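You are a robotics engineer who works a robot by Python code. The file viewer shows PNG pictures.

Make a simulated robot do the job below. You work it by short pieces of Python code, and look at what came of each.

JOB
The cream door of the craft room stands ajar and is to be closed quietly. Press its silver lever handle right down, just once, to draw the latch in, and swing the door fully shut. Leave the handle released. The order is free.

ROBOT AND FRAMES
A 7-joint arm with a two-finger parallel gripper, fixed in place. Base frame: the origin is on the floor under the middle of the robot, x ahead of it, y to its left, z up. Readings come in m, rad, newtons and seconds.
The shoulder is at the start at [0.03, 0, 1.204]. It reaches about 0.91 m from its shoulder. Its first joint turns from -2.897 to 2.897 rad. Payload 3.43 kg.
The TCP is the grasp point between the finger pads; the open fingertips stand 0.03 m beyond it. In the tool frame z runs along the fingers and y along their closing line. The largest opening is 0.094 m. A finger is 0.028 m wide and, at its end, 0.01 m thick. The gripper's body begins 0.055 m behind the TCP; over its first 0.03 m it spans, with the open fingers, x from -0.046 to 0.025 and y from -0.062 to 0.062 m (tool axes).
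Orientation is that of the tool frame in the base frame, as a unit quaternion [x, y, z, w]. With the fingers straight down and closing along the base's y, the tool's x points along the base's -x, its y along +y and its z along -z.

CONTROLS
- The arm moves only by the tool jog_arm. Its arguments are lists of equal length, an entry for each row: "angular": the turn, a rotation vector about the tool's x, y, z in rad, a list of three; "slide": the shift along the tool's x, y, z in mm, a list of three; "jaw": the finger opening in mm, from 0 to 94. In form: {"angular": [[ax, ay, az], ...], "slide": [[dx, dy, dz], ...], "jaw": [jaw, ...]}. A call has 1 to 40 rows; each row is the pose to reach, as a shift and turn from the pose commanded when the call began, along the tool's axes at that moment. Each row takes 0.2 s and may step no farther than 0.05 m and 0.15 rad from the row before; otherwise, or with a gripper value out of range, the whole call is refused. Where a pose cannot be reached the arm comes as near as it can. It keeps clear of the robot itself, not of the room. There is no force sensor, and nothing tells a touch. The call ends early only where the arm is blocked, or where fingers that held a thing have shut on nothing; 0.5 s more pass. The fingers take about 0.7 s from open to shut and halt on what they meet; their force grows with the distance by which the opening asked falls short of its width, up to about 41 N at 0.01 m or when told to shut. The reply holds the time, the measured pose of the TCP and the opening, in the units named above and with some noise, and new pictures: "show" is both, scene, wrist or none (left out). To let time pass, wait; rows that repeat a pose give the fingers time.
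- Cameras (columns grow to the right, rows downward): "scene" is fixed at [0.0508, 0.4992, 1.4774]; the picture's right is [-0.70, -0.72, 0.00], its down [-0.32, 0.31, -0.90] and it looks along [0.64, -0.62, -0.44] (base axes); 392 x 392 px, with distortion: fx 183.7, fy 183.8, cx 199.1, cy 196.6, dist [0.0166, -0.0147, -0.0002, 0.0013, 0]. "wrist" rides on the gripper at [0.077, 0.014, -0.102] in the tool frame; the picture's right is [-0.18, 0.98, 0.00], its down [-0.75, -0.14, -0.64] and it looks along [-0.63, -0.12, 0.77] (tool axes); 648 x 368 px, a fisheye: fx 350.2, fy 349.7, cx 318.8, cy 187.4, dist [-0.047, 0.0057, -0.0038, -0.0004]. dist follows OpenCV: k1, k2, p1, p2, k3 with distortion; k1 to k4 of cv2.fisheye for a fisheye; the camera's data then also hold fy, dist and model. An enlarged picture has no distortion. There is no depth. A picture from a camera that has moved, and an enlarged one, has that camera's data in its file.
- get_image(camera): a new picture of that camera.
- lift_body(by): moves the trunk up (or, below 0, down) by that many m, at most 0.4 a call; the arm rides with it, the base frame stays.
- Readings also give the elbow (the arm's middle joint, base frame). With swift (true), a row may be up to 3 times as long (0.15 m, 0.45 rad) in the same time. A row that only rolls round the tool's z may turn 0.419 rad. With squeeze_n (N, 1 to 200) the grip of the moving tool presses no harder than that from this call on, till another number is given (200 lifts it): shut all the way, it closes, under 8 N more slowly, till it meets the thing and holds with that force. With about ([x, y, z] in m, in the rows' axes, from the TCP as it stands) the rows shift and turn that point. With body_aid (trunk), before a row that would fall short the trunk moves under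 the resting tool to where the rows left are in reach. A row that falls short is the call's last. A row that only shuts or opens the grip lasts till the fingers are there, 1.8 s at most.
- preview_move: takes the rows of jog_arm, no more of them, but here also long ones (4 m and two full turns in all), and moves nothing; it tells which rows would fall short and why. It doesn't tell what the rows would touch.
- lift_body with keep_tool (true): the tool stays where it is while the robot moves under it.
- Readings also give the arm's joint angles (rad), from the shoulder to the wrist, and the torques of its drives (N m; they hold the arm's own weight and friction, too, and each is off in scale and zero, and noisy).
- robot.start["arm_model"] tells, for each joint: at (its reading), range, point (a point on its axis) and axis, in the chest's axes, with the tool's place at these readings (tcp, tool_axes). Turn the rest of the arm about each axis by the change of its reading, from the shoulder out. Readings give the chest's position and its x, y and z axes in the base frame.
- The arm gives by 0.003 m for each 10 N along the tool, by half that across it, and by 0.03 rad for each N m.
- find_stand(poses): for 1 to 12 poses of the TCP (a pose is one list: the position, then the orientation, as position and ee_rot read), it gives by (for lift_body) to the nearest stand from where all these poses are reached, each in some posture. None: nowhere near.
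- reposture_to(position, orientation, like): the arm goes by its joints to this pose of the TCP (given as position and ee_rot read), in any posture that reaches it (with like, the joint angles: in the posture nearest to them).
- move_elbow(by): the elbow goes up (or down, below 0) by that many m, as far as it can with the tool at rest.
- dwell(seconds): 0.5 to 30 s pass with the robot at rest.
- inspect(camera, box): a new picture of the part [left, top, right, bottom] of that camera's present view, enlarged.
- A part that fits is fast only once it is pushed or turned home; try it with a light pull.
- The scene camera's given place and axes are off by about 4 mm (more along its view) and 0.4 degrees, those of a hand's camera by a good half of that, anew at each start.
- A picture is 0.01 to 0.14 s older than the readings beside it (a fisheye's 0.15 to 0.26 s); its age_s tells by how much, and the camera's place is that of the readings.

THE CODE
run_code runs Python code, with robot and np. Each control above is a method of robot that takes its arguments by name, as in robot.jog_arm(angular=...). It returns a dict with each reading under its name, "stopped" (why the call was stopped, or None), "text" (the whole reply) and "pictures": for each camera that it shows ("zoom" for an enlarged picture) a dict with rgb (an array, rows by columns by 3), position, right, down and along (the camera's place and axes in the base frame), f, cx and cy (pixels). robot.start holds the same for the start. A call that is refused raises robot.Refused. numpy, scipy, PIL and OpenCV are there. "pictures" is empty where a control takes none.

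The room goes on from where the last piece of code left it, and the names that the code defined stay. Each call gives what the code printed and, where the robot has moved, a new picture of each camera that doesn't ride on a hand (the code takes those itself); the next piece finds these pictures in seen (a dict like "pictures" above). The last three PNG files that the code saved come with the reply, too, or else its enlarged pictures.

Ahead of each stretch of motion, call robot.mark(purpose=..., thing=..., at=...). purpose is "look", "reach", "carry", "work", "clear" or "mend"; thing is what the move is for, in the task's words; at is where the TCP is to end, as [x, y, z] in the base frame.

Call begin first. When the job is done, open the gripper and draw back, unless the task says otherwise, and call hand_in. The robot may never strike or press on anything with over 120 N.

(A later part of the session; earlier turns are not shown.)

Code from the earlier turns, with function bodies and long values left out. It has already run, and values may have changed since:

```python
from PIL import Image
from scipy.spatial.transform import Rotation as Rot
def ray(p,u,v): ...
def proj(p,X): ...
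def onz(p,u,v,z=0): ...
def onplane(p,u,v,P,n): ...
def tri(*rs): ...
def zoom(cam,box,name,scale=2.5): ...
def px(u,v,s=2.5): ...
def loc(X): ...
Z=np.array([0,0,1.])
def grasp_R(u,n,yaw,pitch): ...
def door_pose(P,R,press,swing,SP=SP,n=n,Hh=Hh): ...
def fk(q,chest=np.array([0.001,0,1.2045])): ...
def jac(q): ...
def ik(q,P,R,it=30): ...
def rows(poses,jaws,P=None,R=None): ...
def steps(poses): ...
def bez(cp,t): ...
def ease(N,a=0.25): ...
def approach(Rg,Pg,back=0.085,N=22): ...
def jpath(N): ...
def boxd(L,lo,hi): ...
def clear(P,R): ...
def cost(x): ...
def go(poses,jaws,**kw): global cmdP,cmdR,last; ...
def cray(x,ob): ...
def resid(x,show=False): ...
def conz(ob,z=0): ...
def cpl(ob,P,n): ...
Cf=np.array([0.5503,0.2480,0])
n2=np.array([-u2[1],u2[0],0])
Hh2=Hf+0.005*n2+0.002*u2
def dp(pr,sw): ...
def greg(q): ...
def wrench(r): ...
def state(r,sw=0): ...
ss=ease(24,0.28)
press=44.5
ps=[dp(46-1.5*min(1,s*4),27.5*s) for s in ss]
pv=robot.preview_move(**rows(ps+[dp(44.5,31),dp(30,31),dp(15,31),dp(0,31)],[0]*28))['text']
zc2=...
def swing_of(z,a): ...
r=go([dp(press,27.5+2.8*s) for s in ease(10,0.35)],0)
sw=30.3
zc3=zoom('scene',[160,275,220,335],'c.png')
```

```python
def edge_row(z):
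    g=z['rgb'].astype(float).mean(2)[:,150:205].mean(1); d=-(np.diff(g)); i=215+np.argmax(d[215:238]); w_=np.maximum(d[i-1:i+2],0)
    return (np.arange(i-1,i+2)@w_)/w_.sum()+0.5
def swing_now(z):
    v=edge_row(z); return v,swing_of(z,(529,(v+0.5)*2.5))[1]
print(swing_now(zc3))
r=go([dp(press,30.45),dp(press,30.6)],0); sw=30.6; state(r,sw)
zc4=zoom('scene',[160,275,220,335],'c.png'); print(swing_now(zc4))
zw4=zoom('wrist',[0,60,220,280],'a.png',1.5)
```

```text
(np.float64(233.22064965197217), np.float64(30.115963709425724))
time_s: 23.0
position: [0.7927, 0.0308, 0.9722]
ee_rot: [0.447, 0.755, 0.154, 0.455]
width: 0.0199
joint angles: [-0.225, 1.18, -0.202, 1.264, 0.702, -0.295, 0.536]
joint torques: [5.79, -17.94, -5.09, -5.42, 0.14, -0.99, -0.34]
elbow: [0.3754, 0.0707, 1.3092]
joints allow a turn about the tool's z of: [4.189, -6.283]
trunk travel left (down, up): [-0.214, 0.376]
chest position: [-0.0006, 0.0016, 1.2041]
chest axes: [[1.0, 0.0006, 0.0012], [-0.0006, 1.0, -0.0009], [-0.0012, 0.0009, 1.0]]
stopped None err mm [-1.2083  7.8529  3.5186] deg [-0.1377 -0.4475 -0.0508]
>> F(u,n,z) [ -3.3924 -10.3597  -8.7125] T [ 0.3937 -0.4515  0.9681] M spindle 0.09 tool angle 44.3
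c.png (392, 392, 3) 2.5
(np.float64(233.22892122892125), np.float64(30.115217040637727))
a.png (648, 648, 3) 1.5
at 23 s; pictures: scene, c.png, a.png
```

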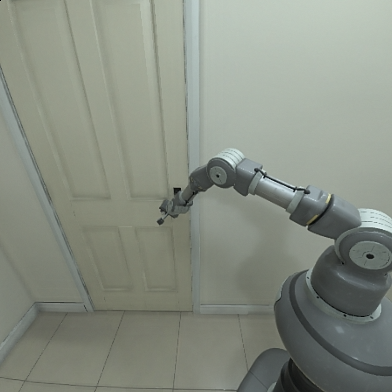

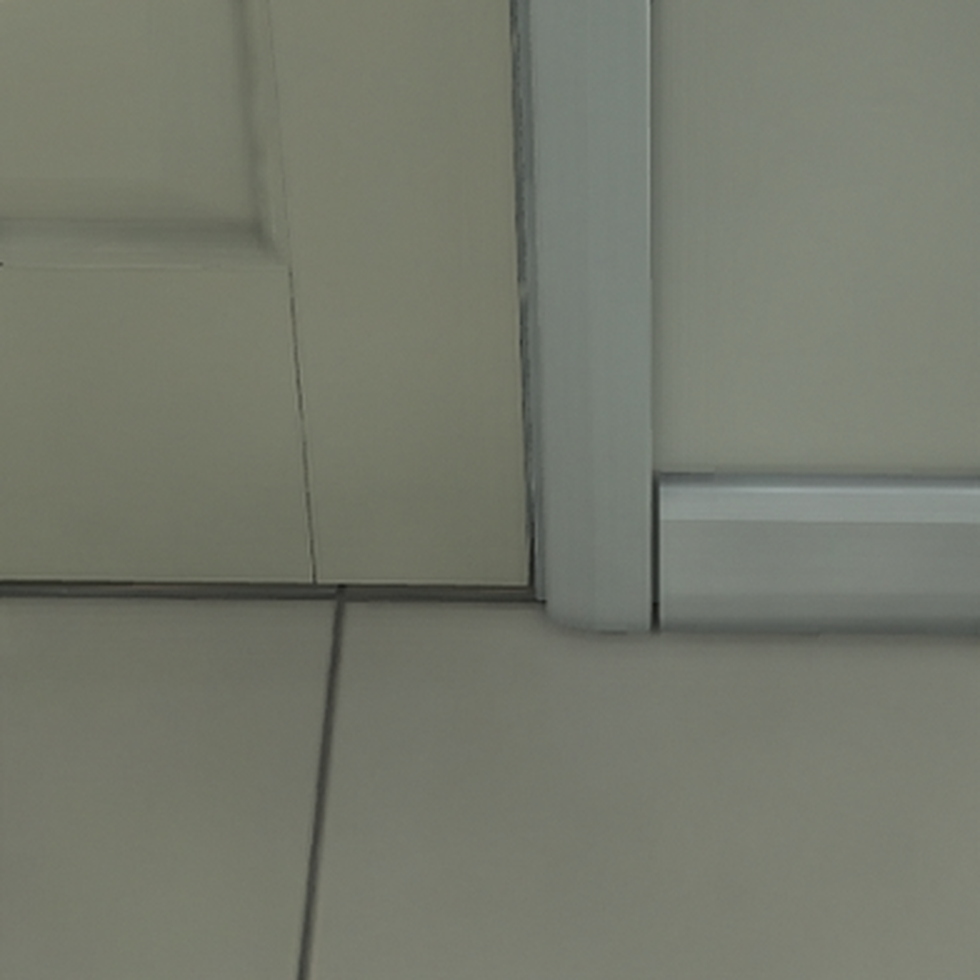

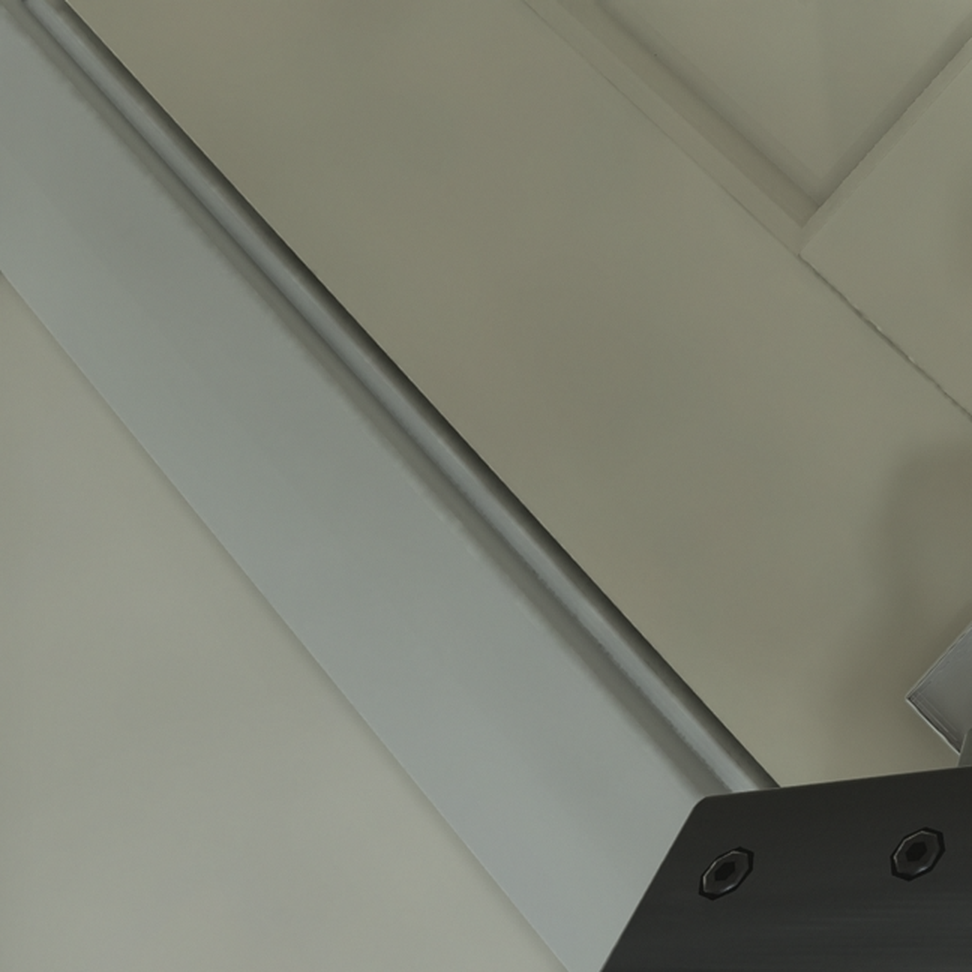

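```python
robot.mark(purpose='work',thing='silver lever handle',at=[float(a) for a in dp(0,30.2)[0]])
r=go([dp(press*(1-s),30.6-0.25*s) for s in ease(13,0.3)],0,show='wrist'); sw=30.35; state(r,sw)
Image.fromarray(r['pictures']['wrist']['rgb']).resize((1296,736),Image.LANCZOS).save('w.png')
print(swing_now(robot.inspect(camera='scene',box=[160,275,220,335])['pictures']['zoom']))
zs5=zoom('scene',[145,170,205,230],'b.png')
```

```text
time_s: 26.2
position: [0.8034, 0.042, 1.0213]
ee_rot: [0.496, 0.541, 0.461, 0.498]
width: 0.0199
joint angles: [0.143, 1.25, 0.347, 1.344, -0.009, -0.916, 1.164]
joint torques: [0.44, -21.57, 3.11, -8.22, 0.26, -1.08, 0.07]
elbow: [0.386, -0.0374, 1.2877]
joints allow a turn about the tool's z of: [3.142, -6.283]
trunk travel left (down, up): [-0.214, 0.376]
chest position: [-0.0004, 0.0008, 1.204]
chest axes: [[1.0, 0.0001, 0.0006], [-0.0001, 1.0, -0.0002], [-0.0006, 0.0002, 1.0]]
stopped None err mm [-2.7803  2.4693 -0.713 ] deg [-0.4438  0.2461  0.0265]
>> F(u,n,z) [ 5.4739 -5.3435 -3.8404] T [ 0.2827 -0.2704 -0.3651] M spindle -0.10 tool angle 0.5
(np.float64(233.23643854428934), np.float64(30.114538467090437))
b.png (392, 392, 3) 2.5
at 26 s; pictures: scene, w.png, b.png
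```

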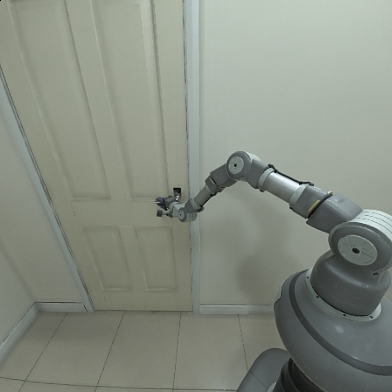

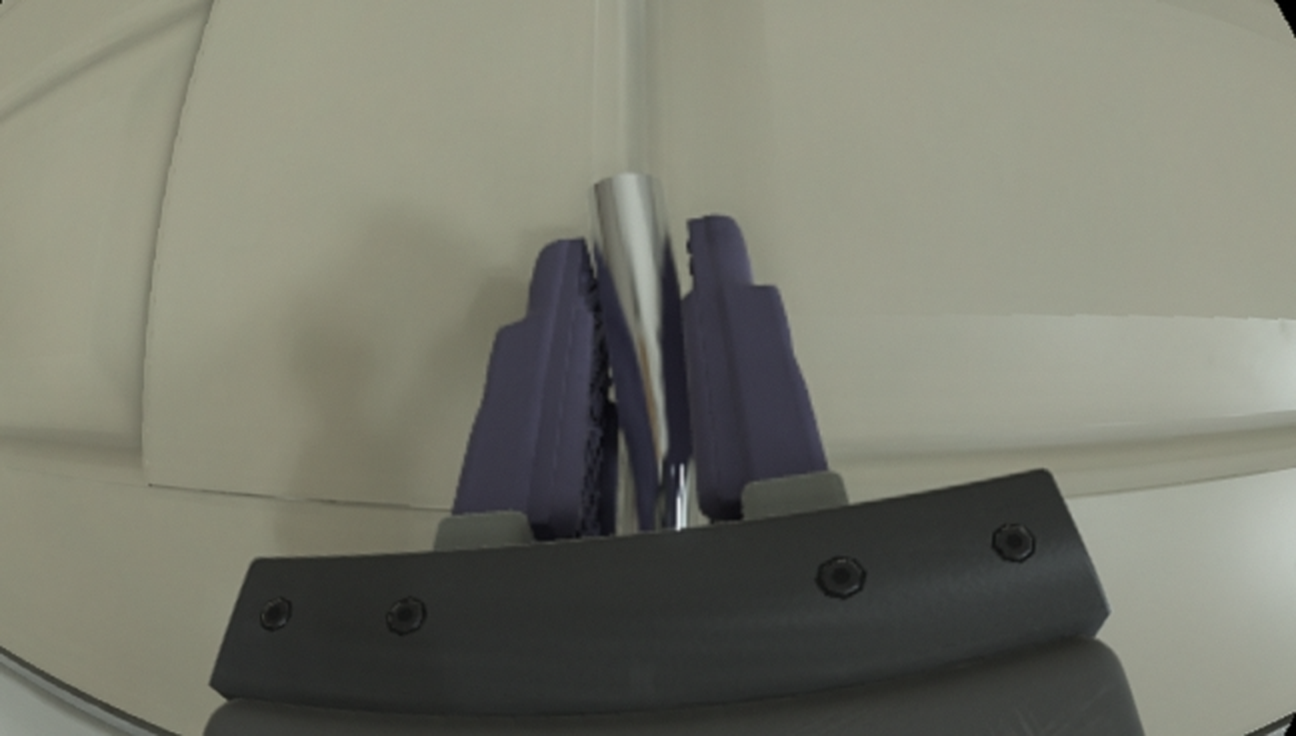

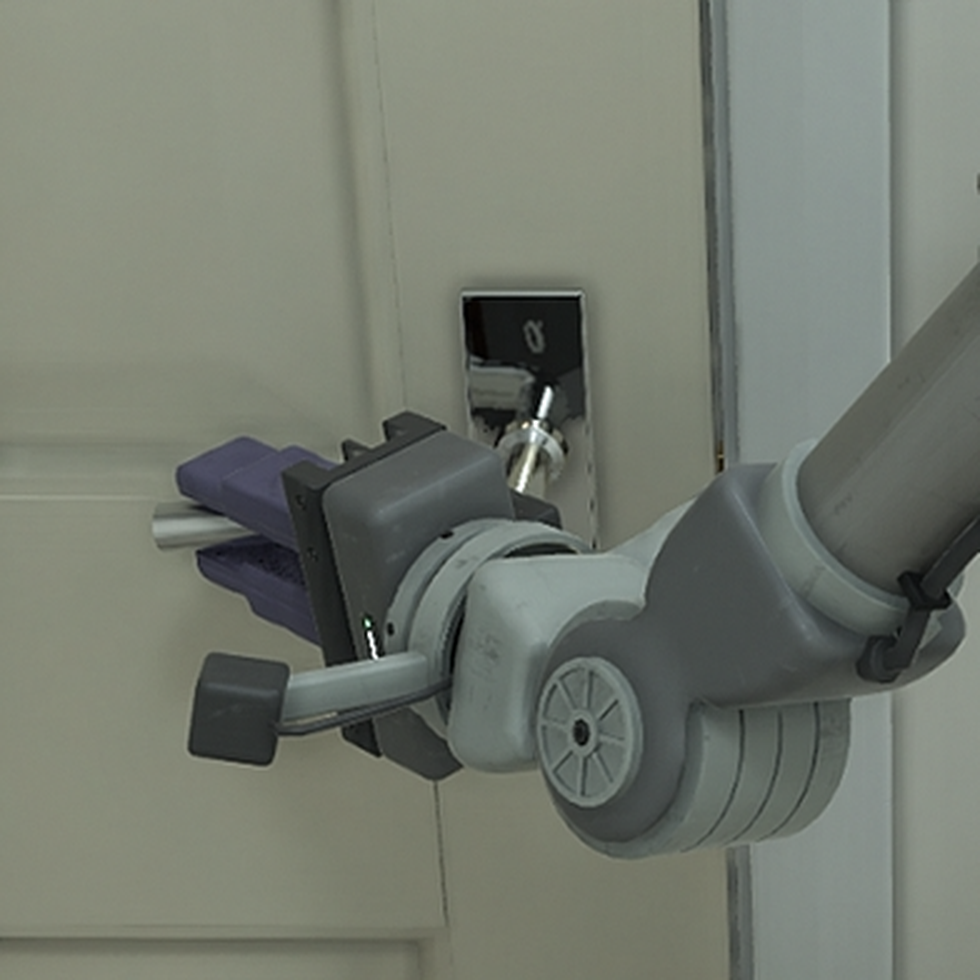

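```python
robot.mark(purpose='work',thing='cream door',at=[float(a) for a in dp(0,29.4)[0]])
r=go([dp(0,30.35-0.95*s) for s in ease(4,0.4)],0); sw=29.4; state(r,sw)
print(swing_now(robot.inspect(camera='scene',box=[160,275,220,335])['pictures']['zoom']))
zs5=zoom('scene',[145,170,205,230],'b.png')
```

```text
time_s: 27.3
position: [0.803, 0.0442, 1.0213]
ee_rot: [0.5, 0.537, 0.459, 0.501]
width: 0.0199
joint angles: [0.134, 1.246, 0.349, 1.353, 0.019, -0.935, 1.148]
joint torques: [-6.04, -19.98, 6.46, -4.07, -0.98, -0.56, -0.07]
elbow: [0.3826, -0.0335, 1.2894]
joints allow a turn about the tool's z of: [3.142, -6.283]
trunk travel left (down, up): [-0.214, 0.376]
chest position: [0.0019, -0.002, 1.2059]
chest axes: [[1.0, -0.0009, -0.0008], [0.0009, 1.0, 0.0007], [0.0008, -0.0007, 1.0]]
stopped None err mm [ 3.6444 -3.5708 -0.713 ] deg [-0.2957  0.1621  0.2283]
>> F(u,n,z) [ 2.1347  9.3958 -2.4197] T [ 0.1384 -0.1694 -0.4992] M spindle -0.03 tool angle 0.3
(np.float64(234.93893908481493), np.float64(29.961068966582722))
b.png (392, 392, 3) 2.5
at 27 s; pictures: scene, b.png
```

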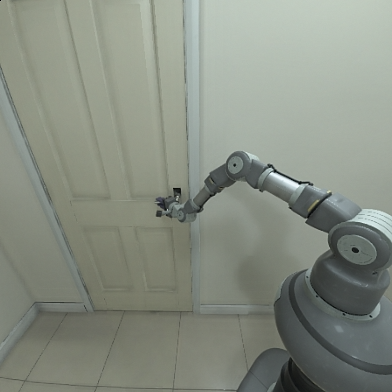

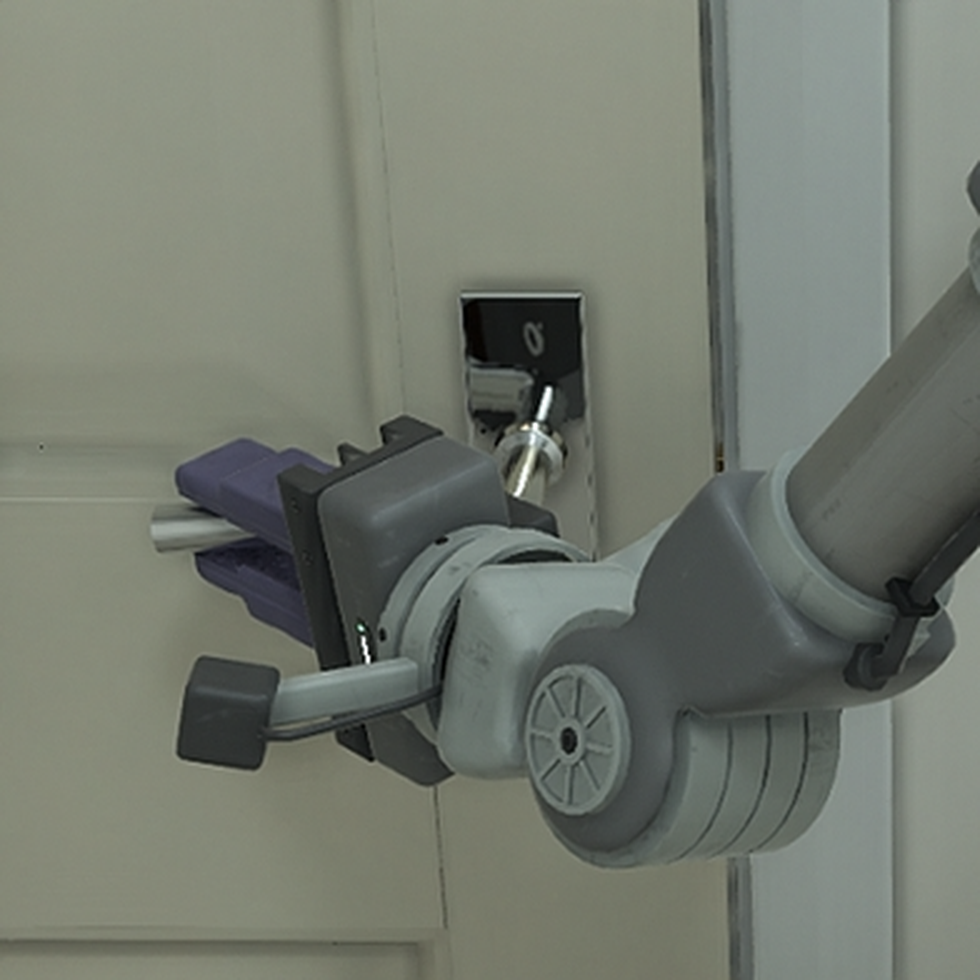

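```python
Pa,Ra=dp(0,30.05); ns=Rot.from_rotvec(Z*np.radians(30)).apply(n2)
Pe=Pa-0.14*Ra.as_matrix()[:,2]+0.06*ns
ps=[(Pa,Ra),(Pa,Ra)]+[(Pa+(Pe-Pa)*s,Ra) for s in ease(9,0.35)]; jw=[0,50]+list(np.linspace(56,94,9))
pv=robot.preview_move(**rows(ps,jw))['text']; print(pv,Pe)
if pv.startswith('every'):
    robot.mark(purpose='clear',thing='silver lever handle',at=[float(a) for a in Pe])
    r=go(ps,jw,show='wrist')
    Image.fromarray(r['pictures']['wrist']['rgb']).resize((1296,736),Image.LANCZOS).save('w.png')
    print(swing_now(zoom('scene',[160,275,220,335],'c.png')))
    zs5=zoom('scene',[145,170,205,230],'b.png')
```

```text
every row is in reach [0.6219 0.0845 1.0324]
time_s: 30.5
position: [0.6222, 0.0857, 1.0324]
ee_rot: [0.5, 0.537, 0.463, 0.498]
width: 0.0941
joint angles: [0.127, 1.033, 0.391, 2.058, 0.101, -1.44, 1.155]
joint torques: [-0.83, -17.53, 3.63, -3.99, -0.48, -1.23, -0.15]
elbow: [0.3589, -0.028, 1.3621]
joints allow a turn about the tool's z of: [3.142, -6.283]
trunk travel left (down, up): [-0.214, 0.376]
chest position: [-0.0001, 0.0002, 1.2045]
chest axes: [[1.0, 0.0, -0.0003], [0.0, 1.0, 0.0], [0.0003, 0.0, 1.0]]
stopped None err mm [0.2996 1.1771 0.0392] deg [ 0.1209  0.1164 -0.034 ]
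c.png (392, 392, 3) 2.5
(np.float64(234.92488735499953), np.float64(29.96233391206855))
b.png (392, 392, 3) 2.5
at 31 s; pictures: scene, w.png, c.png, b.png
```

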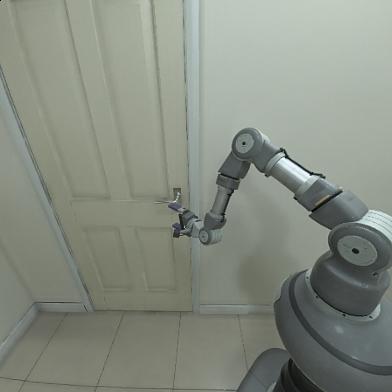

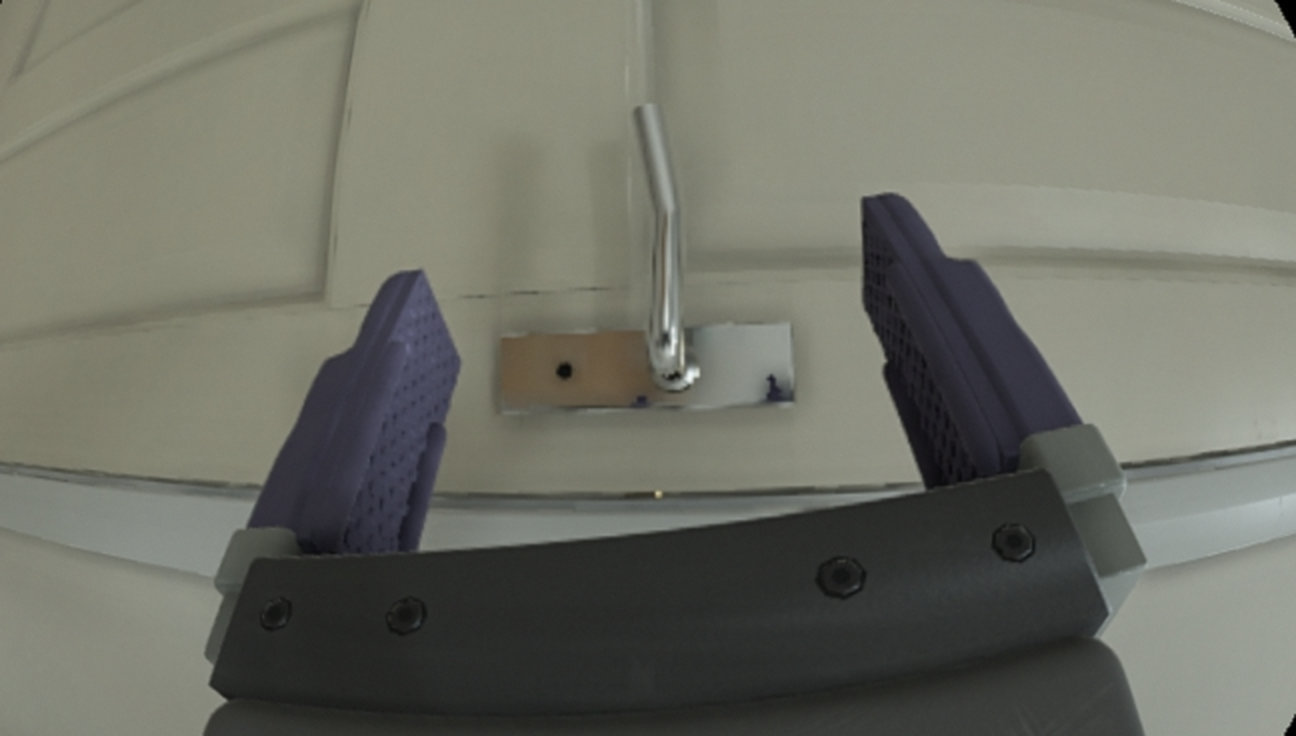

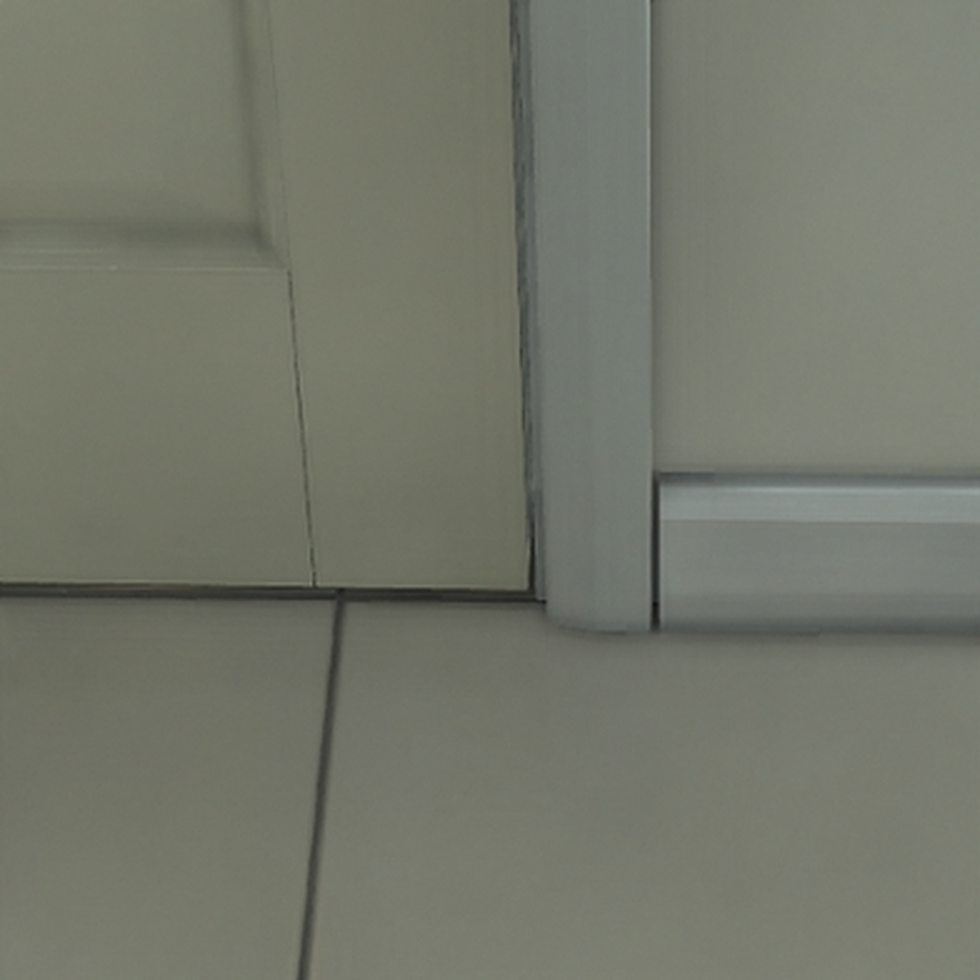

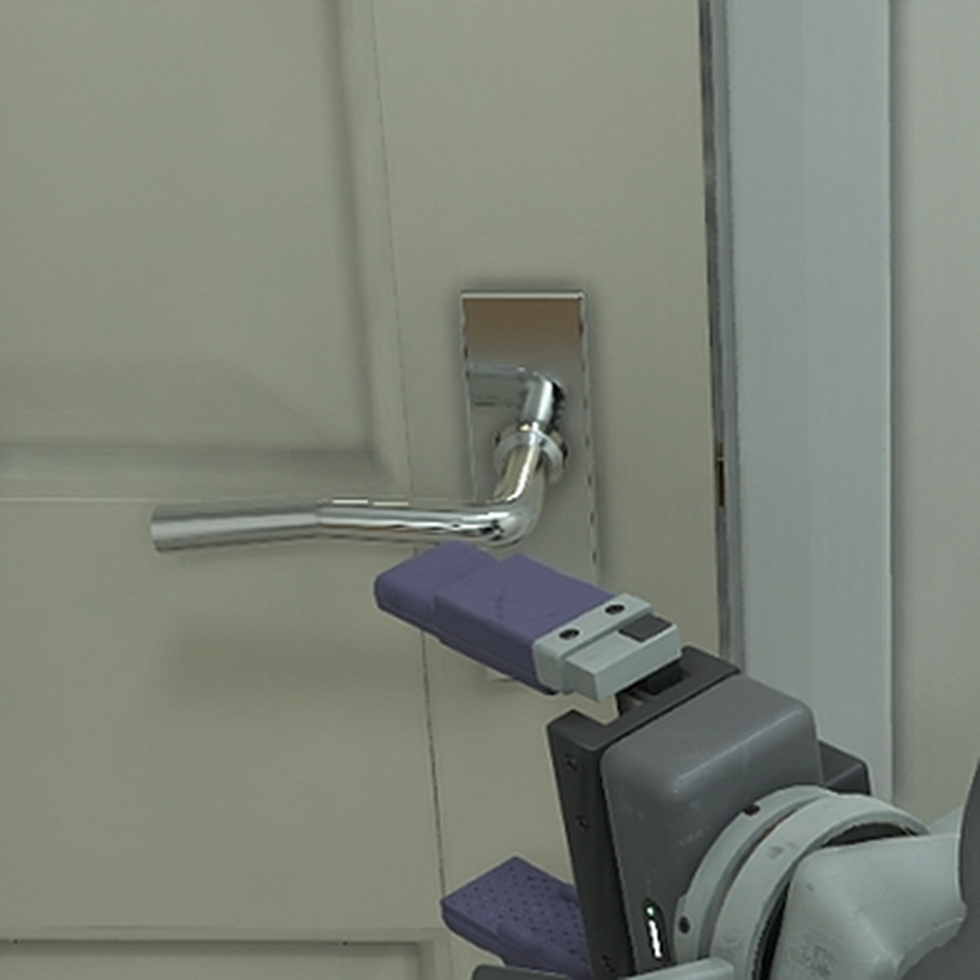

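Request:
hand_in()

```text
Handed in.
```

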